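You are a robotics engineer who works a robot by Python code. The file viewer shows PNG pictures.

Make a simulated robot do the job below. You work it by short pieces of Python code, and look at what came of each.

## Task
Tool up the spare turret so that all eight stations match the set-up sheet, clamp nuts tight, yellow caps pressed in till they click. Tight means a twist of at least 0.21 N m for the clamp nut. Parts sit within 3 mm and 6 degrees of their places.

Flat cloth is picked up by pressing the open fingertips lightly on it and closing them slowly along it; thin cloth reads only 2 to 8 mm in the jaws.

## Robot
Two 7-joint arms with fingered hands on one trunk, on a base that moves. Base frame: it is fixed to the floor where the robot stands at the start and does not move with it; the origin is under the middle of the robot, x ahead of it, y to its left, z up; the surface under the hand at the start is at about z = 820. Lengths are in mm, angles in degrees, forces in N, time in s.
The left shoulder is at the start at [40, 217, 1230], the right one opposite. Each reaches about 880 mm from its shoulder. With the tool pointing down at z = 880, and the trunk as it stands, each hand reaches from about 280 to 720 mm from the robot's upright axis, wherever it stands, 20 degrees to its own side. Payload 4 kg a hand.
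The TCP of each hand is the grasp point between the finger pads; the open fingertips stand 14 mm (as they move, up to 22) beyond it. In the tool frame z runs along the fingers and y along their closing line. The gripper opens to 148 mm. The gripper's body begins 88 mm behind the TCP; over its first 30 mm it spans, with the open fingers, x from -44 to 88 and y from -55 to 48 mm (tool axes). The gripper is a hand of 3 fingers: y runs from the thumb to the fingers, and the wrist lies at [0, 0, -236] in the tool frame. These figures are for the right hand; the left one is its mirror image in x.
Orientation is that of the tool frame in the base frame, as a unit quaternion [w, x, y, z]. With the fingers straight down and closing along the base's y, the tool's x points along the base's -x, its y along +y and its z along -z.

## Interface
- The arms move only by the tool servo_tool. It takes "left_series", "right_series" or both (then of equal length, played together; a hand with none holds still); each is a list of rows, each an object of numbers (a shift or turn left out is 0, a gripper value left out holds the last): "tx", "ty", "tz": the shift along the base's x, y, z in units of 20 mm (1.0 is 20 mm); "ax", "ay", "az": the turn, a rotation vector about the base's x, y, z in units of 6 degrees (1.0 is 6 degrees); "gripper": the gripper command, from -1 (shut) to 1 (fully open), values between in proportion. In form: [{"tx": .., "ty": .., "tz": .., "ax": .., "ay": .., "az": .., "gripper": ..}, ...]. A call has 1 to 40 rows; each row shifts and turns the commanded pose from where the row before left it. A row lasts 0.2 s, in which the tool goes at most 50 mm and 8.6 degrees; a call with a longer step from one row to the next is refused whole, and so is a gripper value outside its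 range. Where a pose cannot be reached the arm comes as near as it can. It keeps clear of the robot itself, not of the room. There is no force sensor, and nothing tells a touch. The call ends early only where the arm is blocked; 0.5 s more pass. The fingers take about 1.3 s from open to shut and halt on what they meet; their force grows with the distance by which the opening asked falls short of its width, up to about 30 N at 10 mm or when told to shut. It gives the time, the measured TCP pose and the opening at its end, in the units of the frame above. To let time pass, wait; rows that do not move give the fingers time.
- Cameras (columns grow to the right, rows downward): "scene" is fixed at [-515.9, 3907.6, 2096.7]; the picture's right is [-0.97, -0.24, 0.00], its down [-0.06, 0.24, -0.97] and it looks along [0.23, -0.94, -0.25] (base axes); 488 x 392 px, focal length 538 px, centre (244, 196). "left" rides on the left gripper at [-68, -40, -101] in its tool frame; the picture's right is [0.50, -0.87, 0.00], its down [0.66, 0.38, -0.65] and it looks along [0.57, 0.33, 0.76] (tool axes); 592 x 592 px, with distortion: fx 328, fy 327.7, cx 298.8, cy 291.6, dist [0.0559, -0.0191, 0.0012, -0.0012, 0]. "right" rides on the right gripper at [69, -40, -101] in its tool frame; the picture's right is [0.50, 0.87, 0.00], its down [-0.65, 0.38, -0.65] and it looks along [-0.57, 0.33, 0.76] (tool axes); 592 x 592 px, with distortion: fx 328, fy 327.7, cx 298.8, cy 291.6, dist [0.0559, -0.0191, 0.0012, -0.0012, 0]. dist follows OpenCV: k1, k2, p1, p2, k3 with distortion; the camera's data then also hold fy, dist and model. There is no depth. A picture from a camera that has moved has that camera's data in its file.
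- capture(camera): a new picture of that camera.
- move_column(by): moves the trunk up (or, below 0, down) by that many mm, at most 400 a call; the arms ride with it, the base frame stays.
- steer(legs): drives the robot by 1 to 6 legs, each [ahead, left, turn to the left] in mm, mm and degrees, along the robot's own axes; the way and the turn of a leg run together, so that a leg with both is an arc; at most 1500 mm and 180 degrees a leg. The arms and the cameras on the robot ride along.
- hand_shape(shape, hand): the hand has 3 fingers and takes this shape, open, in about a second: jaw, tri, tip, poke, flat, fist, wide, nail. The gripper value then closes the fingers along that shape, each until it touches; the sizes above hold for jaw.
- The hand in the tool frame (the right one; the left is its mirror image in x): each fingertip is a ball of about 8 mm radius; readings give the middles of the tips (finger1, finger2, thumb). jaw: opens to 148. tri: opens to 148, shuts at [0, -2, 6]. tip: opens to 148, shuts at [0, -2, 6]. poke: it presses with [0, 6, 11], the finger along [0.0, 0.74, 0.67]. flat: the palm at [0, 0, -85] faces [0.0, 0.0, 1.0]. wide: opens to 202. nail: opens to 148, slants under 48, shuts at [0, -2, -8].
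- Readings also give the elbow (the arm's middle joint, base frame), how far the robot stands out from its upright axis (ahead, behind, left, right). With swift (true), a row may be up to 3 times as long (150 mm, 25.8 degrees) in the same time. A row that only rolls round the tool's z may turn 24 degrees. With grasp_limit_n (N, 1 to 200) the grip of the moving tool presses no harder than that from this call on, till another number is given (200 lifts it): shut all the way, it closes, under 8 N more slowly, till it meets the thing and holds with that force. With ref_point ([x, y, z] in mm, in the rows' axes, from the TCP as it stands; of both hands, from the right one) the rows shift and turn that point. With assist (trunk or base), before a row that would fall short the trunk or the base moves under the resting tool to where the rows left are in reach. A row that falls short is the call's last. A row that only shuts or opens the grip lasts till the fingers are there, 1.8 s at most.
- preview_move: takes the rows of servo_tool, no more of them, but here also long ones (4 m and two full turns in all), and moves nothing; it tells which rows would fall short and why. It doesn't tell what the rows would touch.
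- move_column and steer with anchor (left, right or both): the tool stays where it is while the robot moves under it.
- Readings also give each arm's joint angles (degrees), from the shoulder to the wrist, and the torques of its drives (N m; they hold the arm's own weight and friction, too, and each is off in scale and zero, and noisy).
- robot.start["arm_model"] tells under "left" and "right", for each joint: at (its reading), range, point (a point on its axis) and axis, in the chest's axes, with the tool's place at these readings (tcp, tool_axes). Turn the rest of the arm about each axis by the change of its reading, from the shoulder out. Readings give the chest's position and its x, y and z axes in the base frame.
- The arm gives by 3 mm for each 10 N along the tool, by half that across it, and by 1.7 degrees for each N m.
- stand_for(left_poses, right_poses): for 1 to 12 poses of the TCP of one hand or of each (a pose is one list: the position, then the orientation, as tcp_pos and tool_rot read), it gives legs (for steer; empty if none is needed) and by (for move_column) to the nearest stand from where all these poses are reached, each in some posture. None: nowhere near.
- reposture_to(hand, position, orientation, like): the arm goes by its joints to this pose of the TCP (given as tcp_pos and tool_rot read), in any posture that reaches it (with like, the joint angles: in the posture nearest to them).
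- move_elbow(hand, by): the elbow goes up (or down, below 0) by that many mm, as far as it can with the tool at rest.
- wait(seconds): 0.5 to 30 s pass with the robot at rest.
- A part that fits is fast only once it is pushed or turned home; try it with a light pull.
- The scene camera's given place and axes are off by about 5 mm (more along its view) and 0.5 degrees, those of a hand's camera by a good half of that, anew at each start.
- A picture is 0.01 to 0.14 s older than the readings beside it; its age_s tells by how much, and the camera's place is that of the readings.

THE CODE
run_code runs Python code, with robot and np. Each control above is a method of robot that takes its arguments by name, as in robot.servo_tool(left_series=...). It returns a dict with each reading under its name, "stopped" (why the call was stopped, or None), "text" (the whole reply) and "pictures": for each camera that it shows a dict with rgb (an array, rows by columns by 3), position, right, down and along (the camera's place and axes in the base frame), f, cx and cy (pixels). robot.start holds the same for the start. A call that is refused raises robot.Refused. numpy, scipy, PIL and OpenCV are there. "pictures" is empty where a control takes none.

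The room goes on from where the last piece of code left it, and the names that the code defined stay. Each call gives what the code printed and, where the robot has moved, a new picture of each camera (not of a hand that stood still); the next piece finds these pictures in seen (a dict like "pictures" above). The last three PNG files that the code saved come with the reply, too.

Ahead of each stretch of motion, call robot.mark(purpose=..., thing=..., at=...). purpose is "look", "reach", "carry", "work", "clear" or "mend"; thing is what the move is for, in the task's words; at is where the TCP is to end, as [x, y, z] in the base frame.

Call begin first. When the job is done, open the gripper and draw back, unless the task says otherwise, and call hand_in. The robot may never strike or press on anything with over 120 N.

Request:
begin()

```text
The code runs in /workdir/runs/start0.
t: 0.0
left_tcp_pos: [446.8, 72.3, 1079.9]
left_tool_rot: [0.0, 0.0, 1.0, 0.001]
left_gripper_width: 147.9
left_shape: jaw
left_fingertips: [[-70.9, 41.7, 5.8], [71.0, 41.7, 6.3], [0.3, -81.9, 5.5]]
left_joint angles: [101.7, 25.1, -88.8, 107.3, -115.5, 113.3, -44.5]
left_joint torques: [17.48, -0.09, 4.58, -0.7, -0.4, -0.04, 0.05]
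left_elbow: [376.4, 343.0, 1300.1]
right_tcp_pos: [463.1, -232.3, 1181.3]
right_tool_rot: [0.0, 0.0, 1.0, 0.0]
right_gripper_width: 147.9
right_shape: jaw
right_fingertips: [[71.5, 41.1, 6.0], [-70.7, 41.0, 6.3], [-0.4, -82.1, 6.3]]
right_joint angles: [117.6, 44.1, -94.6, 101.5, -111.4, 124.7, 104.9]
right_joint torques: [14.52, -3.37, 6.67, -1.06, -0.12, 0.0, 0.21]
right_elbow: [291.2, -448.1, 1356.2]
trunk travel left (down, up): [-400.0, 106.0]
robot x, y, heading: [2.4, 1.1, 0.2]
stands out: [546.0, 276.0, 401.0, 519.0]
chest position: [5.2, -0.7, 1228.5]
chest axes: [[1.0, 0.0, -0.0046], [0.0, 1.0, 0.0007], [0.0046, -0.0007, 1.0]]
at 0 s; pictures: scene, right, left
```

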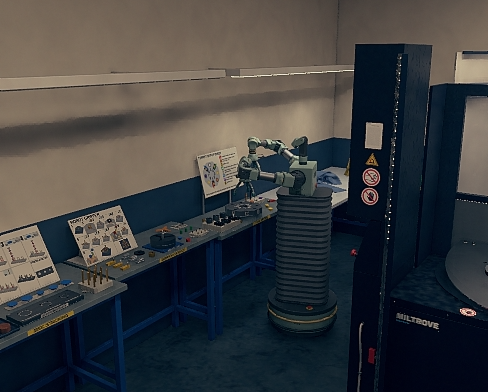

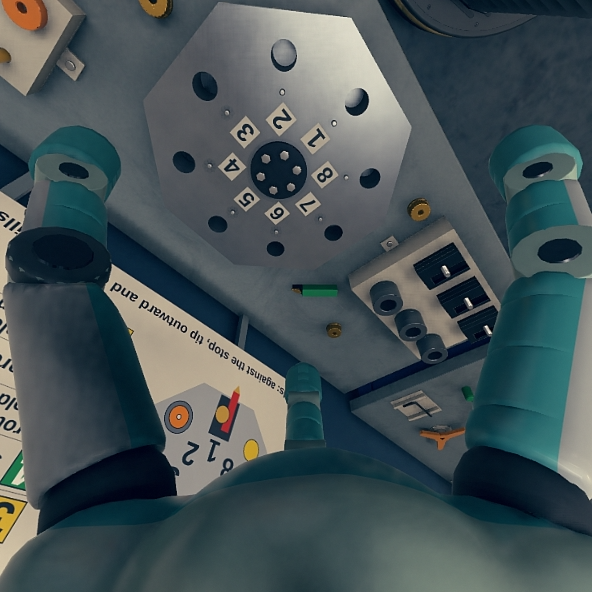

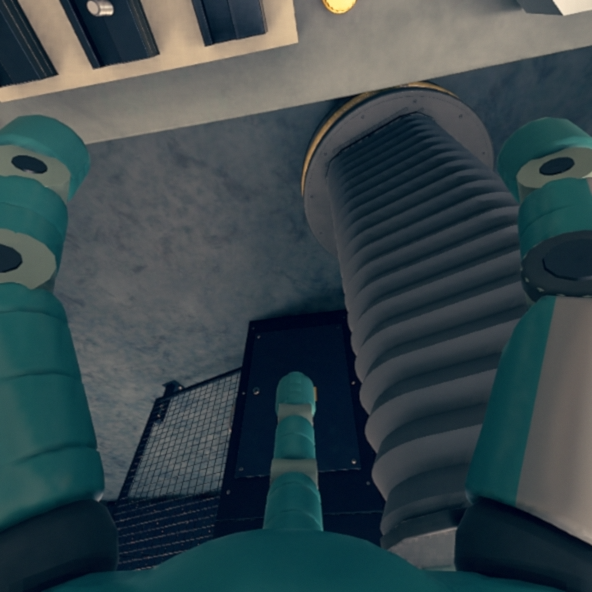

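```python
import numpy as np, cv2, json
from PIL import Image
s=robot.start
for k,v in s.items():
    if k not in('pictures','text'): print(k,v)
for k,p in s['pictures'].items():
    print(k,{a:b for a,b in p.items() if a!='rgb'})
im=s['pictures']['scene']['rgb']
Image.fromarray(im[120:300,130:370]).resize((1440,1080),Image.LANCZOS).save('scene.png')
Image.fromarray(s['pictures']['right']['rgb']).resize((1480,1480),Image.LANCZOS).save('r.png')
import os; print(os.listdir('.'))
```

```text
stopped None
t 0.0
left_tcp_pos [446.8, 72.3, 1079.9]
left_tool_rot [0.0, 0.0, 1.0, 0.001]
left_gripper_width 147.9
left_shape jaw
left_fingertips [[-70.9, 41.7, 5.8], [71.0, 41.7, 6.3], [0.3, -81.9, 5.5]]
left_joint angles [101.7, 25.1, -88.8, 107.3, -115.5, 113.3, -44.5]
left_joint torques [17.48, -0.09, 4.58, -0.7, -0.4, -0.04, 0.05]
left_elbow [376.4, 343.0, 1300.1]
right_tcp_pos [463.1, -232.3, 1181.3]
right_tool_rot [0.0, 0.0, 1.0, 0.0]
right_gripper_width 147.9
right_shape jaw
right_fingertips [[71.5, 41.1, 6.0], [-70.7, 41.0, 6.3], [-0.4, -82.1, 6.3]]
right_joint angles [117.6, 44.1, -94.6, 101.5, -111.4, 124.7, 104.9]
right_joint torques [14.52, -3.37, 6.67, -1.06, -0.12, 0.0, 0.21]
right_elbow [291.2, -448.1, 1356.2]
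trunk travel left (down, up) [-400.0, 106.0]
robot x, y, heading [2.4, 1.1, 0.2]
stands out [546.0, 276.0, 401.0, 519.0]
chest position [5.2, -0.7, 1228.5]
chest axes [[1.0, 0.0, -0.0046], [0.0, 1.0, 0.0007], [0.0046, -0.0007, 1.0]]
arm_model {'left': {'at': [101.66, 25.07, -88.77, 107.33, -115.53, 113.32, -44.55], 'range': [[-66.0, 170.0], [-23.0, 147.0], [-147.0, 147.0], [2.0, 144.0], [-164.0, 164.0], [-164.0, 164.0], [-172.0, 172.0]], 'point': [[34.3, 147.3, 0.9], [34.3, 217.4, 0.8], [131.4, 263.9, 21.3], [370.3, 345.0, 72.3], [410.8, 261.0, 83.0], [434.9, 73.9, 92.2], [435.3, 73.9, 37.2]], 'axis': [[0.0, -1.0, 0.0007], [-0.2066, 0.0007, 0.9784], [-0.8863, -0.4238, -0.1868], [0.2154, -0.0201, -0.9763], [-0.1275, 0.9907, -0.0485], [0.6123, 0.6084, 0.5049], [-0.0084, 0.0007, 1.0]], 'slides': [False, False, False, False, False, False, False], 'tcp': [436.8, 73.7, -143.5], 'tool_axes': [[-1.0, -0.001, -0.0084], [-0.0009, 1.0, -0.0008], [0.0084, -0.0007, -1.0]]}, 'right': {'at': [117.62, 44.12, -94.64, 101.47, -111.37, 124.7, 104.89], 'range': [[-66.0, 170.0], [-23.0, 147.0], [-147.0, 147.0], [2.0, 144.0], [-164.0, 164.0], [-164.0, 164.0], [-172.0, 172.0]], 'point': [[34.3, -145.5, 1.1], [34.3, -215.7, 1.1], [103.8, -291.9, 38.0], [285.6, -448.3, 131.5], [353.7, -389.9, 159.0], [450.4, -231.3, 193.1], [450.9, -231.3, 138.1]], 'axis': [[0.0, -1.0, 0.0007], [0.4677, -0.0006, -0.8839], [0.6345, -0.6959, 0.3362], [-0.4164, 0.0587, 0.9073], [0.5119, 0.8398, 0.1806], [-0.2184, 0.8367, -0.5022], [0.0082, -0.0002, -1.0]], 'slides': [False, False, False, False, False, False, False], 'tcp': [452.4, -231.3, -42.5], 'tool_axes': [[-1.0, -0.0001, -0.0082], [-0.0001, 1.0, -0.0002], [0.0082, -0.0002, -1.0]]}}
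scene {'position': array([-515.9, 3907.6, 2096.7]), 'right': array([-0.9702, -0.2424,  0.    ]), 'down': array([-0.0597,  0.2391, -0.9691]), 'along': array([ 0.2349, -0.9403, -0.2465]), 'f': 538.5, 'cx': 244.0, 'cy': 196.0, 'age_s': 0.028}
right {'position': array([ 393.5, -273.9, 1280.8]), 'right': array([-5.000e-01,  8.661e-01,  8.000e-04]), 'down': array([0.6553, 0.3777, 0.6541]), 'along': array([ 0.5662,  0.3276, -0.7564]), 'f': 328.0, 'cx': 298.8, 'cy': 291.6, 'fy': 327.7, 'dist': array([ 0.0559, -0.0191,  0.0012, -0.0012,  0.    ]), 'model': 'radial', 'age_s': 0.026}
left {'position': array([ 513.6,   32.6, 1183.2]), 'right': array([-4.990e-01, -8.666e-01, -1.000e-04]), 'down': array([-0.6548,  0.3769,  0.6552]), 'along': array([-0.5678,  0.3269, -0.7555]), 'f': 328.0, 'cx': 298.8, 'cy': 291.6, 'fy': 327.7, 'dist': array([ 0.0559, -0.0191,  0.0012, -0.0012,  0.    ]), 'model': 'radial', 'age_s': 0.026}
['now.json', '.link', 'r.png', '.new', '.mark', 'scene.png', '.shown', 'printed.txt', 'pics']
at 0 s; pictures: scene.png, r.png
```

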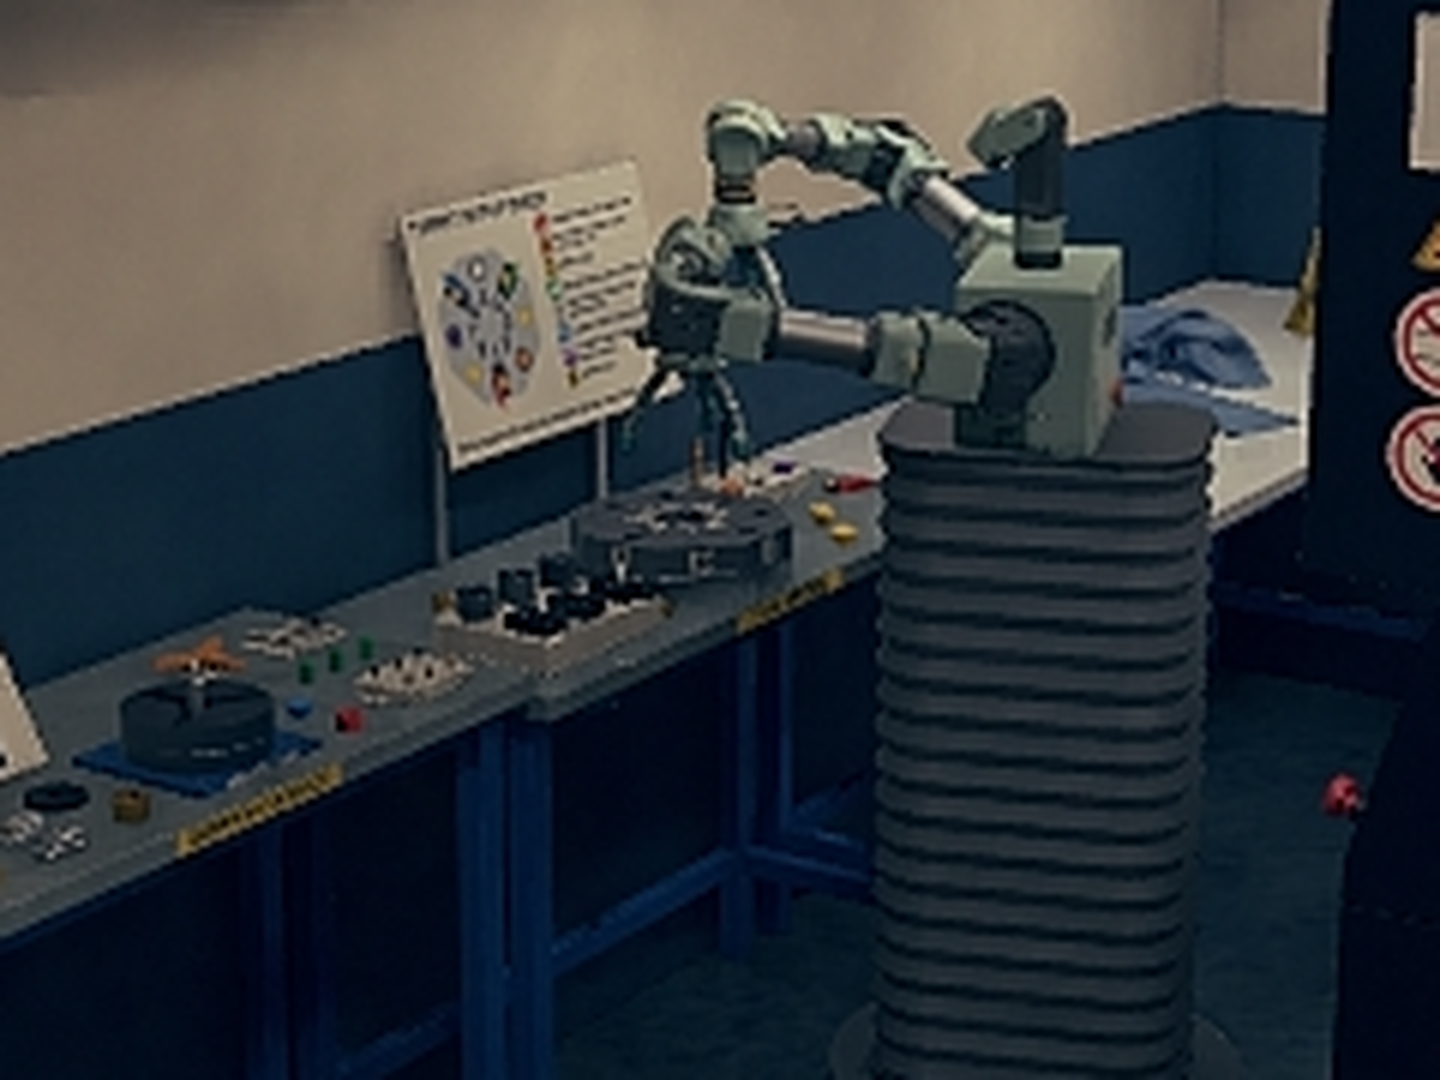

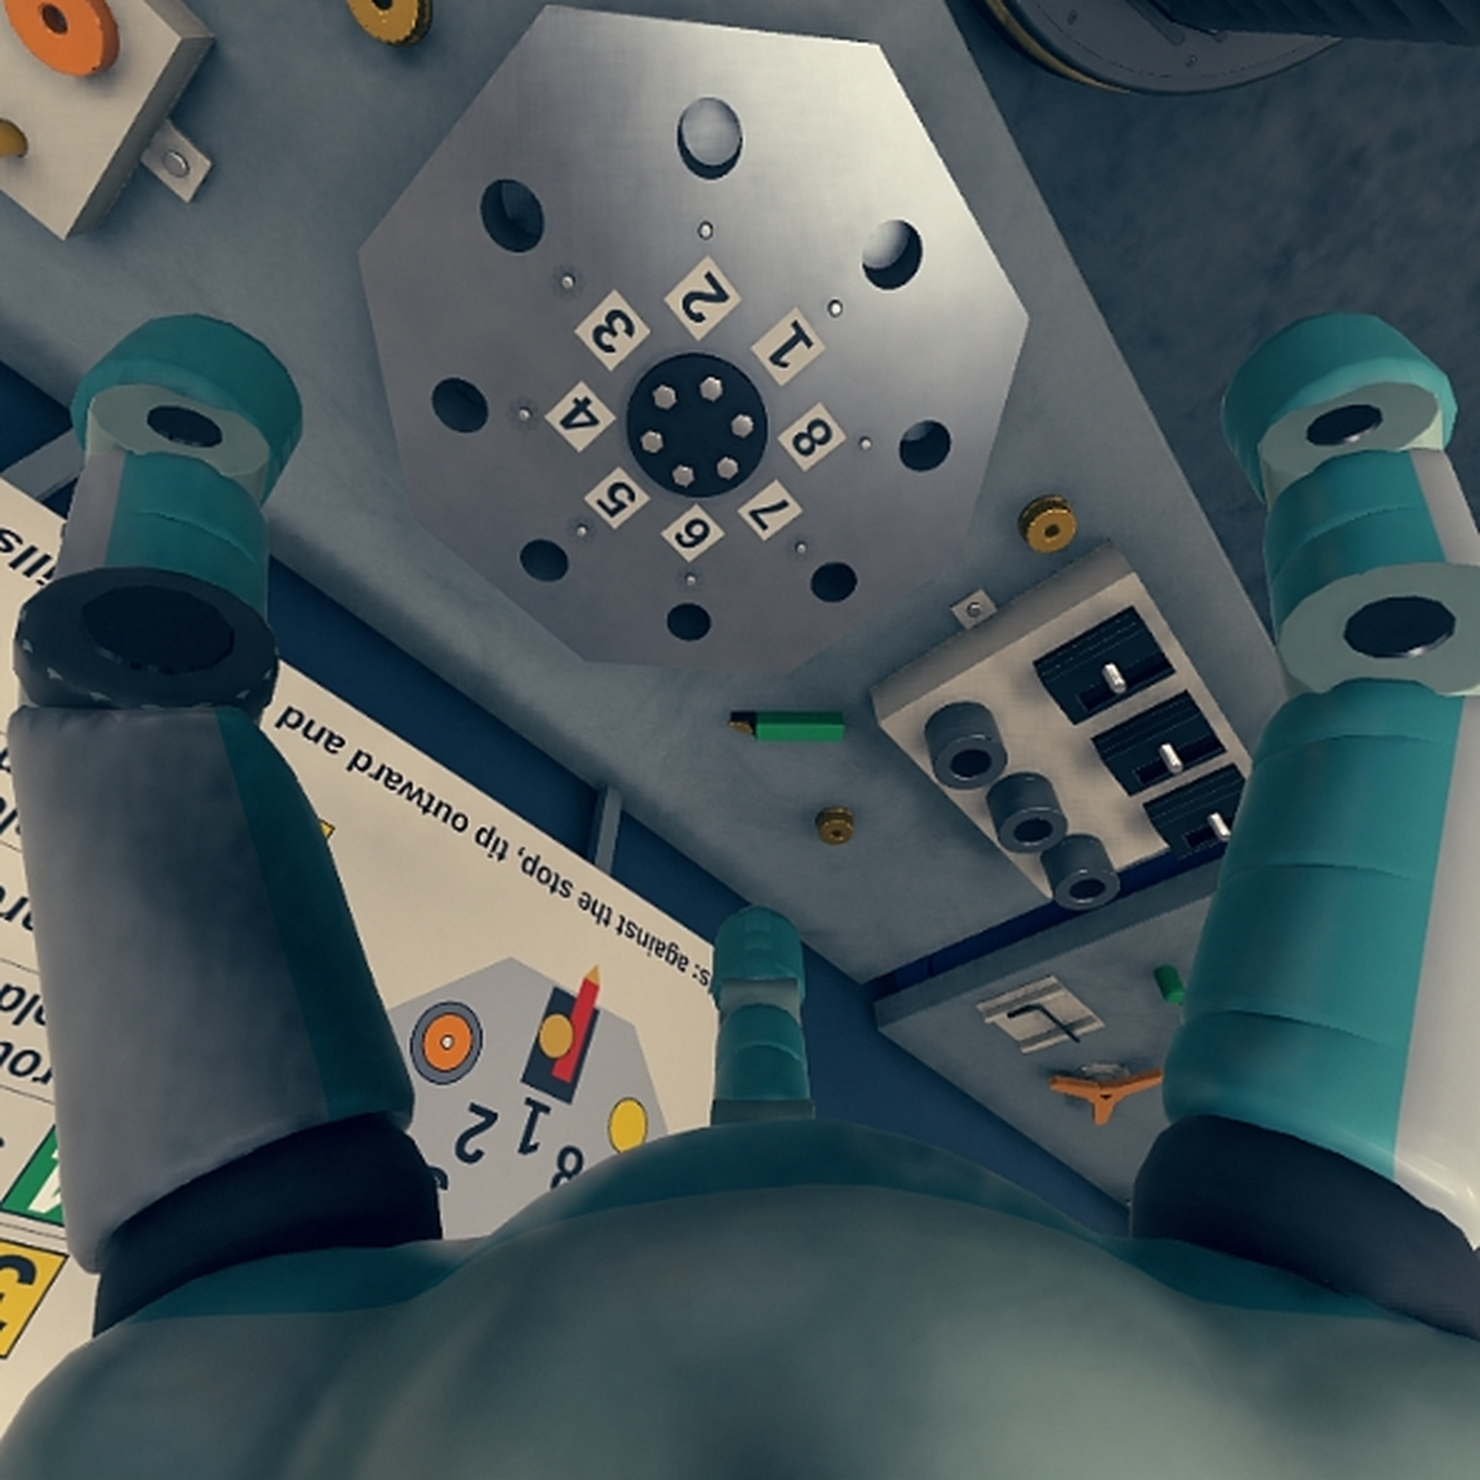

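```python
lib = r'''
import numpy as np, cv2, json, pickle
from PIL import Image
from scipy.spatial.transform import Rotation as Rot
np.set_printoptions(precision=2, suppress=True, linewidth=160)
def Kd(p):
    K=np.array([[p['f'],0,p['cx']],[0,p.get('fy',p['f']),p['cy']],[0,0,1.]])
    return K,np.array(p.get('dist',np.zeros(5)),float)
def Rc(p):
    R=np.array([p['right'],p['down'],p['along']],float)
    u,s,vt=np.linalg.svd(R); return u@vt
def ray(p,uv):
    K,d=Kd(p); uv=np.array(uv,float).reshape(-1,1,2)
    n=cv2.undistortPointsIter(uv,K,d,None,None,(3,50,1e-9)).reshape(-1,2)
    r=np.c_[n,np.ones(len(n))]@Rc(p)
    return r/np.linalg.norm(r,axis=1)[:,None]
def onz(p,uv,z):
    r=ray(p,uv); o=np.array(p['position'],float)
    P=o+r*((z-o[2])/r[:,2])[:,None]
    return P[0] if np.ndim(uv)==1 else P
def proj(p,P):
    P=np.array(P,float); sh=P.shape
    K,d=Kd(p); c=(P.reshape(-1,3)-p['position'])@Rc(p).T
    x=c[:,0]/c[:,2]; y=c[:,1]/c[:,2]; r2=x*x+y*y
    k=1+d[0]*r2+d[1]*r2*r2
    xd=x*k+2*d[2]*x*y+d[3]*(r2+2*x*x); yd=y*k+d[2]*(r2+2*y*y)+2*d[3]*x*y
    uv=np.c_[K[0,0]*xd+K[0,2],K[1,1]*yd+K[1,2]]
    uv[(c[:,2]<=0)|(r2>2.6)]=-1e4
    return uv.reshape(sh[:-1]+(2,))
def tri(obs):
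    A=np.zeros((3,3));b=np.zeros(3)
    for p,uv in obs:
        r=ray(p,uv)[0];M=np.eye(3)-np.outer(r,r);A+=M;b+=M@np.array(p['position'])
    X=np.linalg.solve(A,b)
    return X,[float(np.round(np.linalg.norm(proj(p,X)-uv),1)) for p,uv in obs]
def gam(im,g):
    return (255*(im/255.)**g).astype(np.uint8)
def ortho(p,z,xr,yr,s=3,name=None,grid=20,g=0.7,marks=None):
    # top view: up = +x, left = +y
    xs=np.arange(xr[1],xr[0],-1/s); ys=np.arange(yr[1],yr[0],-1/s)
    X,Y=np.meshgrid(xs,ys,indexing='ij')
    uv=proj(p,np.stack([X,Y,np.full_like(X,z)],-1)).astype(np.float32)
    im=gam(cv2.remap(p['rgb'],uv[...,0],uv[...,1],cv2.INTER_CUBIC),g).copy()
    if grid:
        ov=im.copy()
        for x in range(int(np.ceil(xr[0]/grid))*grid,int(xr[1]),grid):
            r=int(round((xr[1]-x)*s)); cv2.line(ov,(0,r),(im.shape[1],r),(0,255,255),1)
        for y in range(int(np.ceil(yr[0]/grid))*grid,int(yr[1]),grid):
            c=int(round((yr[1]-y)*s)); cv2.line(ov,(c,0),(c,im.shape[0]),(0,255,255),1)
        im=cv2.addWeighted(ov,0.25,im,0.75,0)
        for x in range(int(np.ceil(xr[0]/grid))*grid,int(xr[1]),grid):
            r=int(round((xr[1]-x)*s)); cv2.putText(im,str(x),(2,r+4),0,0.4,(255,255,0),1)
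        for y in range(int(np.ceil(yr[0]/grid))*grid,int(yr[1]),grid):
            c=int(round((yr[1]-y)*s)); cv2.putText(im,str(y),(c-15,12),0,0.4,(255,255,0),1)
    if marks is not None:
        for m in marks:
            c=(int(round((yr[1]-m[1])*s)),int(round((xr[1]-m[0])*s)))
            cv2.drawMarker(im,c,(255,0,0),cv2.MARKER_CROSS,10,1)
            if len(m)>2: cv2.circle(im,c,int(round(m[2]*s)),(255,0,0),1,cv2.LINE_AA)
    if name: Image.fromarray(im).save(name)
    return im
def crop(p,box,k=4,name=None,g=0.7,pts=None,lines=None,tick=10):
    x0,y0,x1,y1=[int(v) for v in box]
    M=np.array([[k,0,-k*x0],[0,k,-k*y0]],float)
    im=gam(cv2.warpAffine(p['rgb'],M,(int((x1-x0)*k),int((y1-y0)*k)),flags=cv2.INTER_CUBIC),g).copy()
    if tick:
      for x in range(int(np.ceil(x0/tick))*tick,x1,tick):
        c=int((x-x0)*k); cv2.line(im,(c,0),(c,6),(255,255,0),1); cv2.putText(im,str(x),(c-12,18),0,0.38,(255,255,0),1)
      for y in range(int(np.ceil(y0/tick))*tick,y1,tick):
        c=int((y-y0)*k); cv2.line(im,(0,c),(6,c),(255,255,0),1); cv2.putText(im,str(y),(8,c+4),0,0.38,(255,255,0),1)
    if pts is not None:
        for q in proj(p,np.array(pts,float).reshape(-1,3)):
            cv2.drawMarker(im,(int(round((q[0]-x0)*k)),int(round((q[1]-y0)*k))),(255,0,0),cv2.MARKER_CROSS,9,1)
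    if lines is not None:
        for L in lines:
            q=(proj(p,np.array(L,float))-[x0,y0])*k
            cv2.polylines(im,[np.round(q*16).astype(np.int32)],False,(255,0,0),1,cv2.LINE_AA,4)
    if name: Image.fromarray(im).save(name)
    return im
def circ(c,r,n=48):
    t=np.linspace(0,2*np.pi,n); return np.array(c,float)+r*np.c_[np.cos(t),np.sin(t),0*t]
def q2R(q): return Rot.from_quat([q[1],q[2],q[3],q[0]])
def R2q(R):
    q=R.as_quat(); return [float(q[3]),float(q[0]),float(q[1]),float(q[2])]
RD=q2R([0,0,1,0])
def down(yaw): return Rot.from_euler('z',yaw,degrees=True)*RD
'''
open('lib.py','w').write(lib); exec(lib)
P0=robot.start['pictures']
ortho(P0['right'],820,(300,900),(-500,400),s=1.6,name='o1.png',grid=50)
ortho(P0['left'],820,(300,700),(-200,400),s=2,name='o2.png',grid=50)
# sheet corners from scene
sc=P0['scene']
def S(x,y): return (130+(x+.5)/6-.5,120+(y+.5)/6-.5)
for n,uv in dict(leftfoot=S(445,565),frontleft=S(530,712),cap1=S(822,513),cap2=S(843,533),red=S(850,484),purple=S(785,468),turret=S(680,515)).items():
    print(n,onz(sc,uv,825))
r=P0['right']
print(onz(r,(243,345),820))
```

```text
leftfoot [ 879.29 -268.39  825.  ]
frontleft [577.18 320.31 825.  ]
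cap1 [ 418.98 -671.66  825.  ]
cap2 [ 366.53 -569.91  825.  ]
red [ 411.58 -849.66  825.  ]
purple [ 530.5  -922.41  825.  ]
turret [ 622.52 -609.1   825.  ]
[ 930.01 -102.33  820.  ]
at 0 s; pictures: o1.png, o2.png
```

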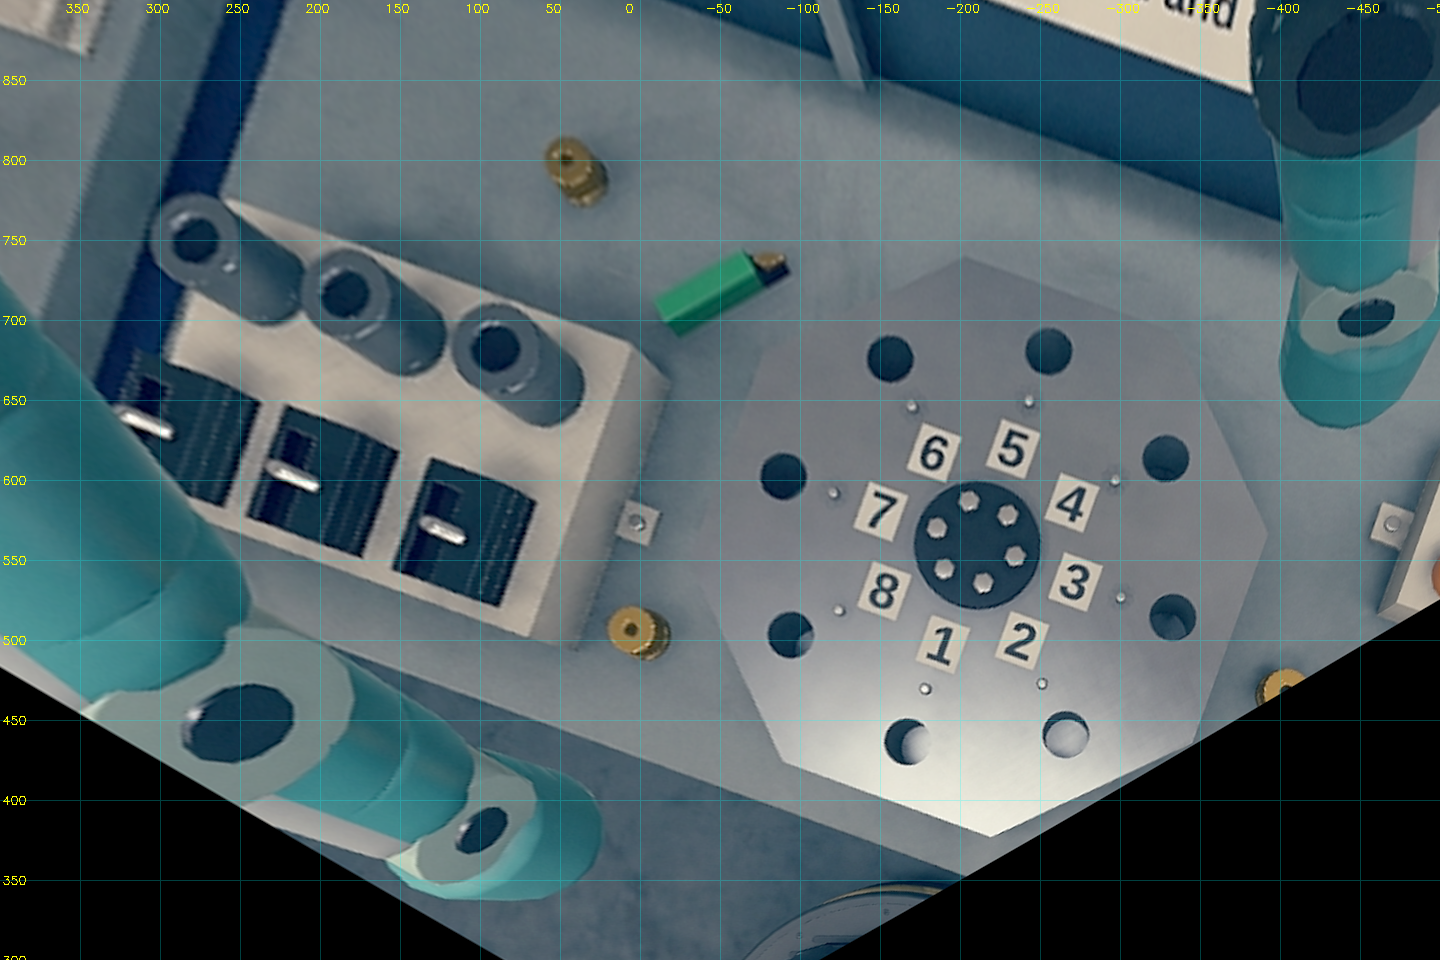

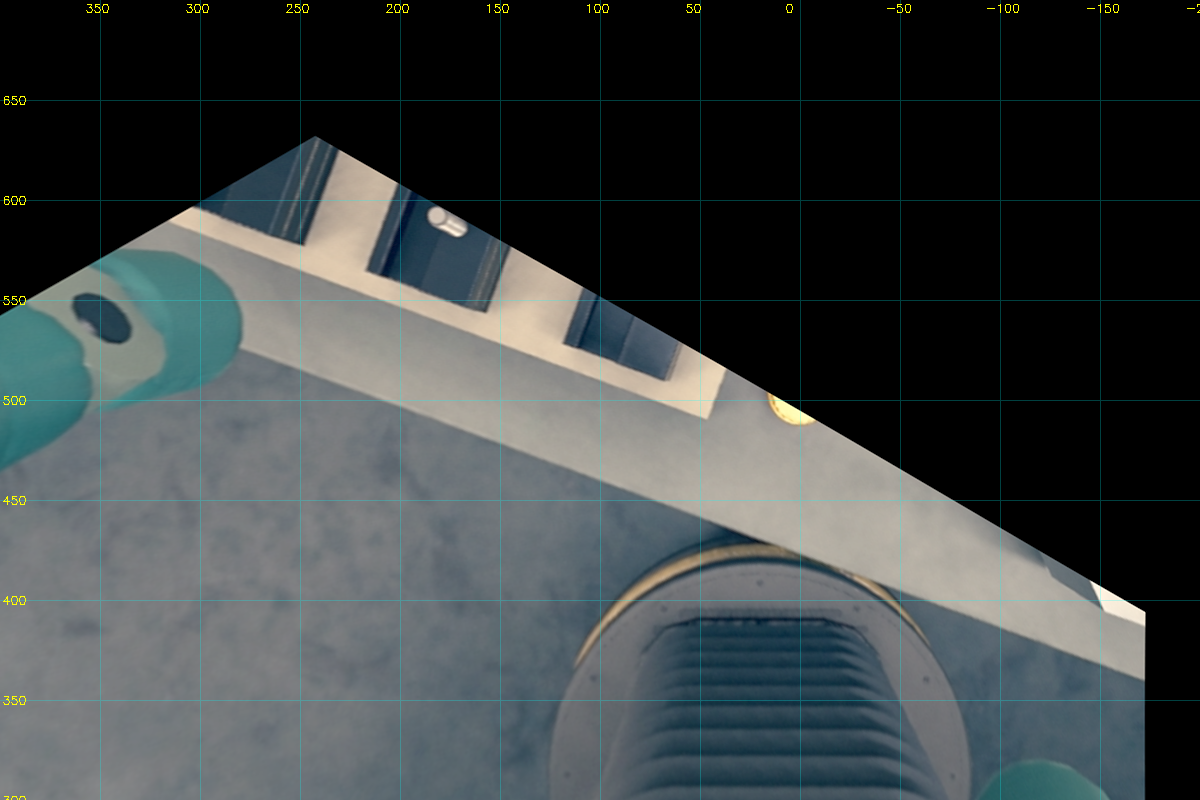

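```python
lib2 = r'''
# bench frame: X into the bench, Y to the left along it (base frame turned by -20 deg)
B=Rot.from_euler('z',-20,degrees=True)
def toB(v): return B.inv().apply(np.array(v,float))
def toW(v): return B.apply(np.array(v,float))
def picB(p):
    q=dict(p)
    for k in ('position','right','down','along'): q[k]=toB(p[k])
    return q
ST={}
PICS={}
def upd(r):
    for k,v in r.items():
        if k not in('pictures',): ST[k]=v
    return r
def pose(h): return toB(ST[h+'_tcp_pos']), B.inv()*q2R(ST[h+'_tool_rot'])
def yawtilt(R):
    z=R.apply([0,0,1]); y=R.apply([0,1,0])
    return round(float(np.degrees(np.arctan2(-y[0],y[1]))),1), np.round(np.degrees(np.arcsin(z[:2])),1)
def show(h):
    p,R=pose(h)
    print(h,'pos',p,'yaw,tilt',yawtilt(R),'w',ST[h+'_gripper_width'],'J',ST[h+'_joint angles'],'stop',ST.get('stopped'),'t',ST['t'])
def snap(h,name):
    r=robot.capture(camera=h); upd(r)
    p=picB(r['pictures'][h]); p['hand']=h
    if h!='scene':
        p['tcp'],p['R']=pose(h); p['tips']=np.array(ST[h+'_fingertips']); p['J']=ST[h+'_joint angles']
    PICS[name]=p
    return p
def mark(purpose,thing,at): robot.mark(purpose=purpose,thing=thing,at=[float(round(v,1)) for v in toW(at)])
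'''
open('lib2.py','w').write(lib2); exec(lib2)
upd(robot.start)
for h in ('left','right','scene'):
    PICS['start_'+h]=picB(P0[h])
robot.mark(purpose='reach',thing='the spare turret (square up to the bench)',at=[452,-435,1181])
r=upd(robot.steer(legs=[[105,-41,-20.2]]))
print(r['text'])
show('left');show('right')
```

```text
t: 2.3
left_tcp_pos: [538.1, -142.3, 1081.0]
left_tool_rot: [-0.001, 0.173, 0.985, 0.001]
left_gripper_width: 147.9
left_shape: jaw
left_fingertips: [[-70.9, 41.7, 5.8], [71.0, 41.7, 6.3], [0.3, -81.9, 5.5]]
left_joint angles: [101.7, 25.0, -88.8, 107.3, -115.5, 113.4, -44.5]
left_joint torques: [17.64, 0.58, 4.68, -1.62, -0.36, -0.15, -0.09]
left_elbow: [564.6, 137.4, 1299.4]
right_tcp_pos: [450.8, -433.3, 1181.3]
right_tool_rot: [0.0, 0.172, 0.985, 0.001]
right_gripper_width: 147.9
right_shape: jaw
right_fingertips: [[71.5, 41.1, 6.0], [-70.7, 41.0, 6.3], [-0.4, -82.1, 6.3]]
right_joint angles: [117.6, 44.1, -94.6, 101.5, -111.3, 124.7, 104.9]
right_joint torques: [14.6, -3.34, 6.56, -1.44, -0.14, -0.04, 0.16]
right_elbow: [218.9, -579.6, 1356.6]
trunk travel left (down, up): [-400.0, 106.0]
robot x, y, heading: [96.7, -61.0, -19.3]
stands out: [545.0, 276.0, 401.0, 519.0]
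chest position: [99.7, -60.6, 1228.7]
chest axes: [[0.9408, -0.3389, -0.0042], [0.3389, 0.9408, 0.0004], [0.0038, -0.0018, 1.0]]
left pos [ 554.32   50.32 1081.  ] yaw,tilt (0.1, array([-0.1,  0.1])) w 147.9 J [101.7, 25.0, -88.8, 107.3, -115.5, 113.4, -44.5] stop None t 2.3
right pos [ 571.81 -252.99 1181.3 ] yaw,tilt (0.2, array([-0. ,  0.1])) w 147.9 J [117.6, 44.1, -94.6, 101.5, -111.3, 124.7, 104.9] stop None t 2.3
at 2 s; pictures: scene, right, left
```

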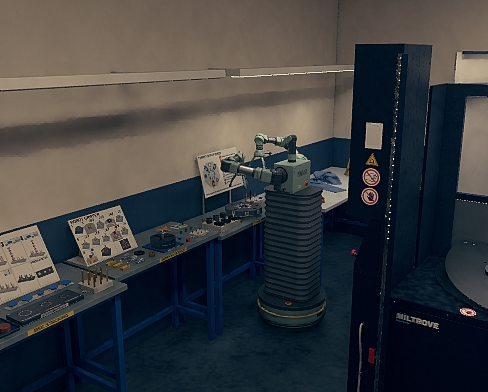

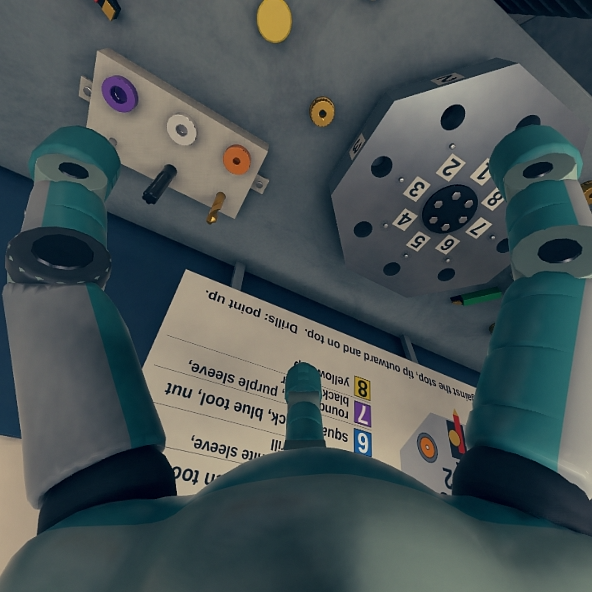

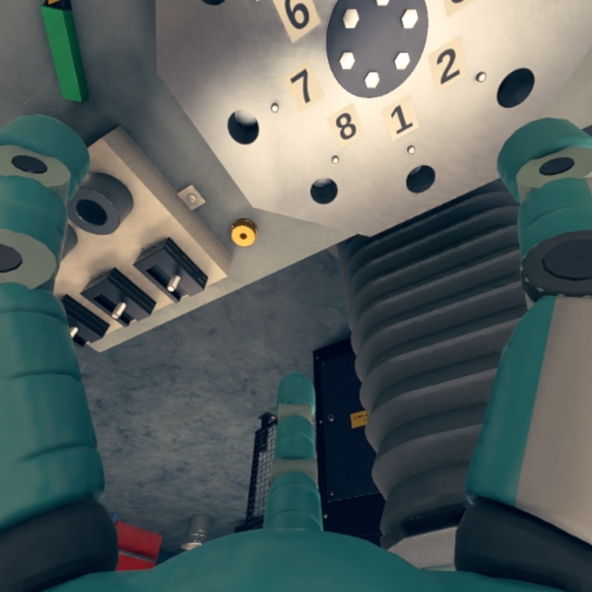

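```python
pr=snap('right','a_r'); pl=snap('left','a_l'); ps=snap('scene','a_s')
crop(pr,(0,0,400,300),3.6,'c1.png',tick=20)
crop(pl,(0,0,400,360),3.6,'c2.png',tick=20)
def S(x,y): return (130+(x+.5)/6-.5,120+(y+.5)/6-.5)
BR,e=tri([(pr,(186,269)),(ps,S(680,385))]); print(BR,e)
p0=PICS['start_right']
def Rr(x,y): return ((x+.5)/2.5-.5,(y+.5)/2.5-.5)
for n,a,b in [('h2',Rr(710,137),(453,117)),('h3',Rr(512,215),(381.5,167)),('h4',Rr(460,405),(363,229)),('h5',Rr(544,560),(392,269)),('orange',Rr(58,18),(236.5,159.5)),('drill on sheet',Rr(446,1042),(428,447))]:
    print(n,tri([(p0,a),(pr,b)]))
print(tri([(p0,Rr(925,446)),(pl,(323,190))]),tri([(p0,Rr(833,582)),(pl,(243,127))]))
ortho(pr,820,(380,900),(-560,200),s=1.9,name='o1.png',grid=50)
```

```text
[ 730.94 -287.07 1036.91] [14.7, 1.6]
h2 (array([ 498.95, -102.5 ,  884.84]), [0.1, 0.1])
h3 (array([ 578.15, -135.02,  885.22]), [0.2, 0.2])
h4 (array([ 656.45, -102.32,  885.06]), [0.2, 0.2])
h5 (array([688.21, -24.13, 886.93]), [0.0, 0.0])
orange (array([ 670.13, -287.43,  852.75]), [0.4, 0.3])
drill on sheet (array([ 781.55,   52.96, 1095.25]), [0.6, 0.5])
(array([498.66,  56.38, 883.6 ]), [0.8, 1.1]) (array([579.31,  90.98, 879.27]), [0.5, 0.9])
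at 2 s; pictures: c1.png, c2.png, o1.png
```

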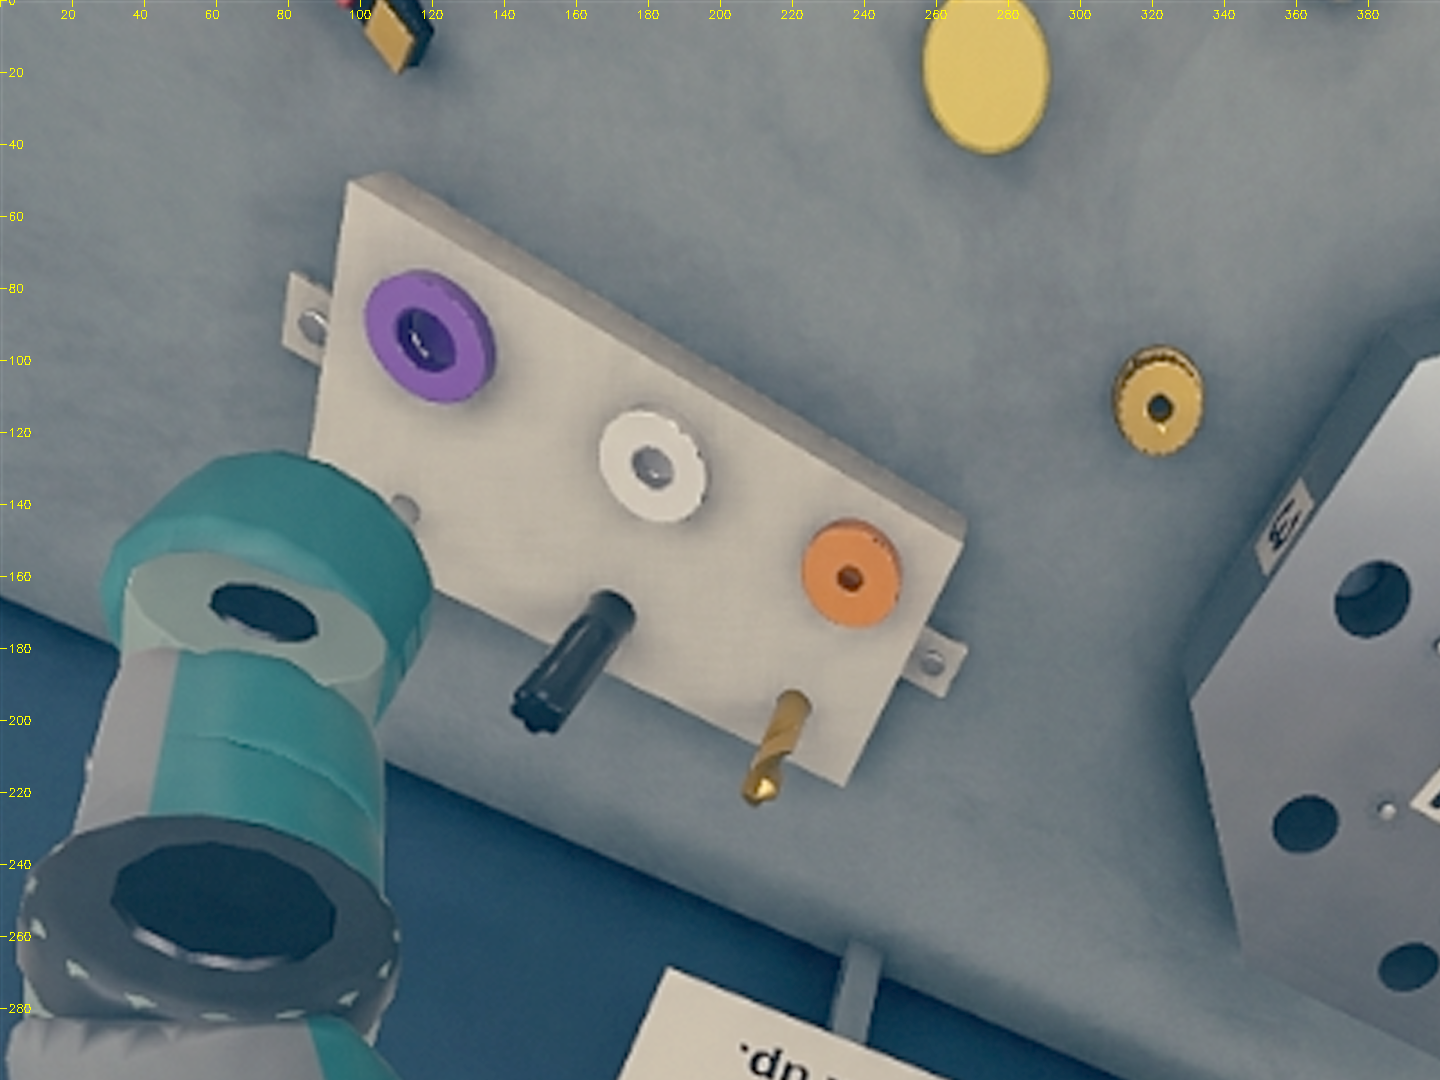

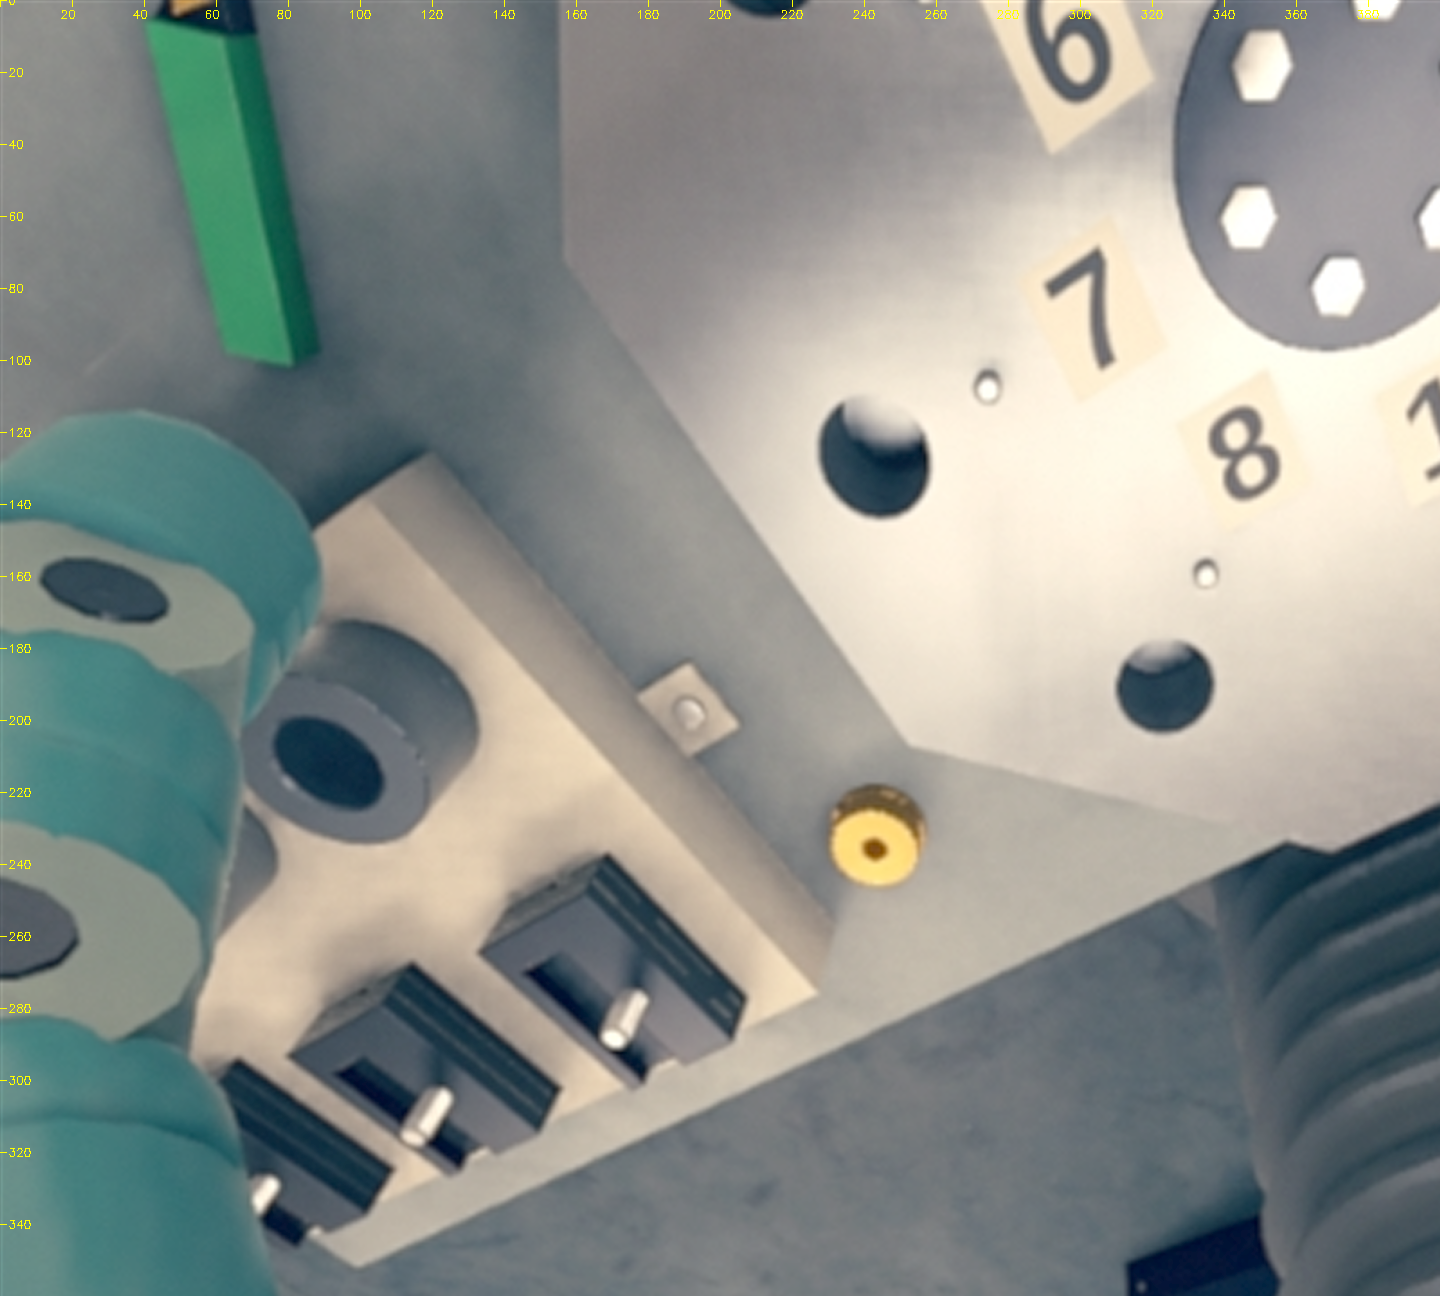

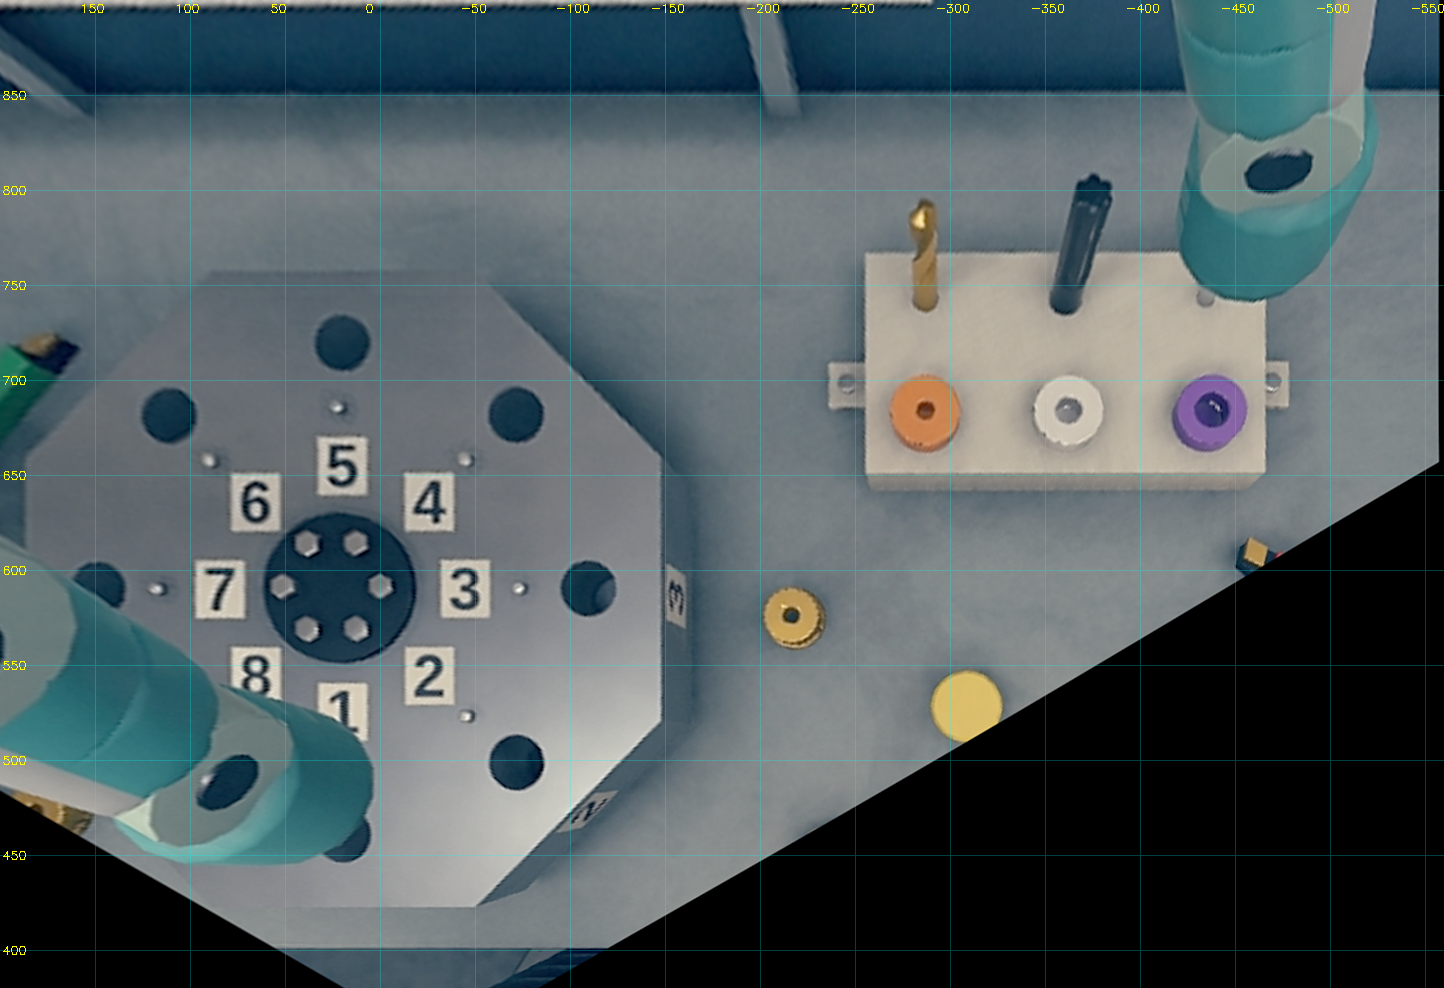

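```python
lib3 = r'''
from scipy.spatial.transform import Slerp
CMD={}
def sync(h): CMD[h]=pose(h)
def rows_from(poses,grips=None):
    rows=[]
    for i in range(1,len(poses)):
        d=toW(poses[i][0]-poses[i-1][0])/20
        a=toW((poses[i][1]*poses[i-1][1].inv()).as_rotvec(degrees=True))/6
        r=dict(tx=float(d[0]),ty=float(d[1]),tz=float(d[2]),ax=float(a[0]),ay=float(a[1]),az=float(a[2]))
        if grips is not None and grips[i] is not None: r['gripper']=float(grips[i])
        rows.append(r)
    return rows
def path(start,wps,v=42,w=8.0,blend=35,vend=None,n=None):
    """start=(p,R); wps=list of (p,R or None). Rounded corners, eased ends."""
    P=[np.array(start[0],float)];Rs=[start[1]]
    for q in wps:
        P.append(np.array(q[0],float)); Rs.append(q[1] if q[1] is not None else Rs[-1])
    dp=[];dr=[]
    for i in range(len(P)-1):
        L=np.linalg.norm(P[i+1]-P[i]);A=np.degrees((Rs[i+1]*Rs[i].inv()).magnitude())
        m=int(max(L,A*v/w,2))
        t=np.arange(m)/m
        dp+=list(P[i]+np.outer(t,P[i+1]-P[i])); 
        rv=(Rs[i+1]*Rs[i].inv()).as_rotvec()
        dr+=[Rot.from_rotvec(rv*x)*Rs[i] for x in t]
    dp.append(P[-1]);dr.append(Rs[-1]);dp=np.array(dp)
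    if blend and len(P)>2:
        q=dp.copy();N=len(dp)
        for i in range(N):
            k=int(min(blend,i,N-1-i)); q[i]=dp[i-k:i+k+1].mean(0)
        dp=q
    RR=Rot.concatenate(dr)
    ds=np.maximum(np.linalg.norm(np.diff(dp,axis=0),axis=1)/v,np.degrees((RR[1:]*RR[:-1].inv()).magnitude())/w)+1e-9
    s=np.r_[0,np.cumsum(ds)]
    def prof(m):
        k=np.arange(m)
        return np.minimum(1,np.minimum(0.45+0.35*k,(vend or 0.35)+0.3*(m-1-k)))
    m=1
    while prof(m).sum()<s[-1]: m+=1
    if n: m=max(m,n)
    u=np.r_[0,np.cumsum(prof(m))];u=np.clip(u/u[-1]*s[-1],0,s[-1])
    sl=Slerp(s,RR)
    return [(np.array([np.interp(x,s,dp[:,j]) for j in range(3)]),sl(x)) for x in u]
def gcmd(wd): return float(np.clip(wd/148*2-1,-1,1))
def play(plans,grips=None,preview=False,**kw):
    """plans: hand -> list of poses (first = the present commanded pose)"""
    ser={}
    for h,ps in plans.items():
        g=None
        if grips and h in grips:
            g=grips[h]
            if not isinstance(g,list): g=[g]*len(ps)
        ser[h]=rows_from(ps,g)
    n=max(len(r) for r in ser.values())
    for h in ser: ser[h]+=[dict(tx=0.0)]*(n-len(ser[h]))
    if preview:
        r=robot.preview_move(**{h+'_series':s[:40] for h,s in ser.items()}); print(n,'rows;',r['text']); return r
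    for i in range(0,n,40):
        r=upd(robot.servo_tool(**{h+'_series':s[i:i+40] for h,s in ser.items()},**kw))
        if r['stopped']:
            print('STOPPED',r['stopped']); print(r['text'][:600])
            for h in plans: sync(h)
            return r
    for h,ps in plans.items(): CMD[h]=ps[-1]
    for h in plans:
        p,R=pose(h); print(h,n,'rows ->',p,'err',p-CMD[h][0],(R*CMD[h][1].inv()).as_rotvec(degrees=True),'w',ST[h+'_gripper_width'],'t',ST['t'])
    return r
def go(h,wps,grip=None,preview=False,v=42,w=8.0,blend=35,vend=None,n=None,**kw):
    ps=path(CMD[h],wps,v,w,blend,vend,n)
    return play({h:ps},None if grip is None else {h:grip},preview,**kw)
CAMT={'right':(np.array([69,-40,-101.]),np.array([[0.5,0.866,0],[-0.655,0.378,-0.654],[-0.566,0.327,0.756]])),
      'left':(np.array([-68,-40,-101.]),np.array([[0.5,-0.866,0],[0.655,0.378,-0.654],[0.566,0.327,0.756]]))}
def vcam(h,p,R):
    t,M=CAMT[h]; A=R.apply(M)
    return dict(position=np.array(p)+R.apply(t),right=A[0],down=A[1],along=A[2],f=328.,fy=327.7,cx=298.8,cy=291.6,dist=np.array([0.0559,-0.0191,0.0012,-0.0012,0]))
'''
open('lib3.py','w').write(lib3); exec(lib3)
sync('left');sync('right')
# sheet bottom edge
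def plane(p,a,b):
    r=ray(p,[a,b]); n=np.cross(r[0],r[1]); n/=np.linalg.norm(n); return n,n@p['position']
n1,d1=plane(p0,Rr(285,662),Rr(715,945)); r_=ray(pr,(186,269))[0]; o=pr['position']
BR=o+r_*(d1-n1@o)/(n1@r_); print('BR',BR)
print('TL',tri([(ps,S(402,215))]*1+[(dict(ps,position=ps['position']+1),S(402,215))])[0] if 0 else '')
for nme,uv,Y in [('TL',S(402,215),240),('BL',S(452,470),240),('TR',S(635,160),-287),('BR',S(680,385),-287)]:
    rr=ray(ps,uv)[0];print(nme,ps['position']+rr*(Y-ps['position'][1])/rr[1])
for cam,az,el in [((430,-210,1290),20,-4),((450,-230,1290),22,-8)]:
    R=down(az-30); rt=R.apply(CAMT['right'][1][0]); R=Rot.from_rotvec(-rt*np.radians(el+49.1))*R
    p=np.array(cam)-R.apply(CAMT['right'][0]); vc=vcam('right',p,R)
    print(p,vc['along'],proj(vc,[[755,-287,1010],[755,240,1010],[850,-287,1350],[850,240,1350]]))
    go('right',[(p,R)],preview=True)
```

```text
BR [ 751.62 -291.1   992.25]
TL 
TL [ 826.41  240.   1362.81]
BL [ 751.04  240.   1028.78]
TR [ 822.11 -287.   1366.7 ]
BR [ 744.04 -287.   1044.44]
[ 550.08 -166.14 1275.2 ] [ 0.94  0.34 -0.07] [[ 88.67  -4.19]
 [518.1  118.08]
 [ 99.28 370.94]
 [469.7  352.05]]
8 rows; every row is in reach
right fingertips at the last pose, as now bent (base frame): [[435.0, -273.0, 1243.0], [522.0, -344.0, 1330.0], [435.0, -415.0, 1243.0]]
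[ 567.23 -182.48 1266.32] [ 0.92  0.37 -0.14] [[107.93  18.02]
 [517.39 146.97]
 [ 96.96 399.49]
 [477.46 376.71]]
8 rows; every row is in reach
right fingertips at the last pose, as now bent (base frame): [[441.0, -296.0, 1236.0], [536.0, -363.0, 1317.0], [446.0, -438.0, 1236.0]]
at 2 s; pictures: scene
```

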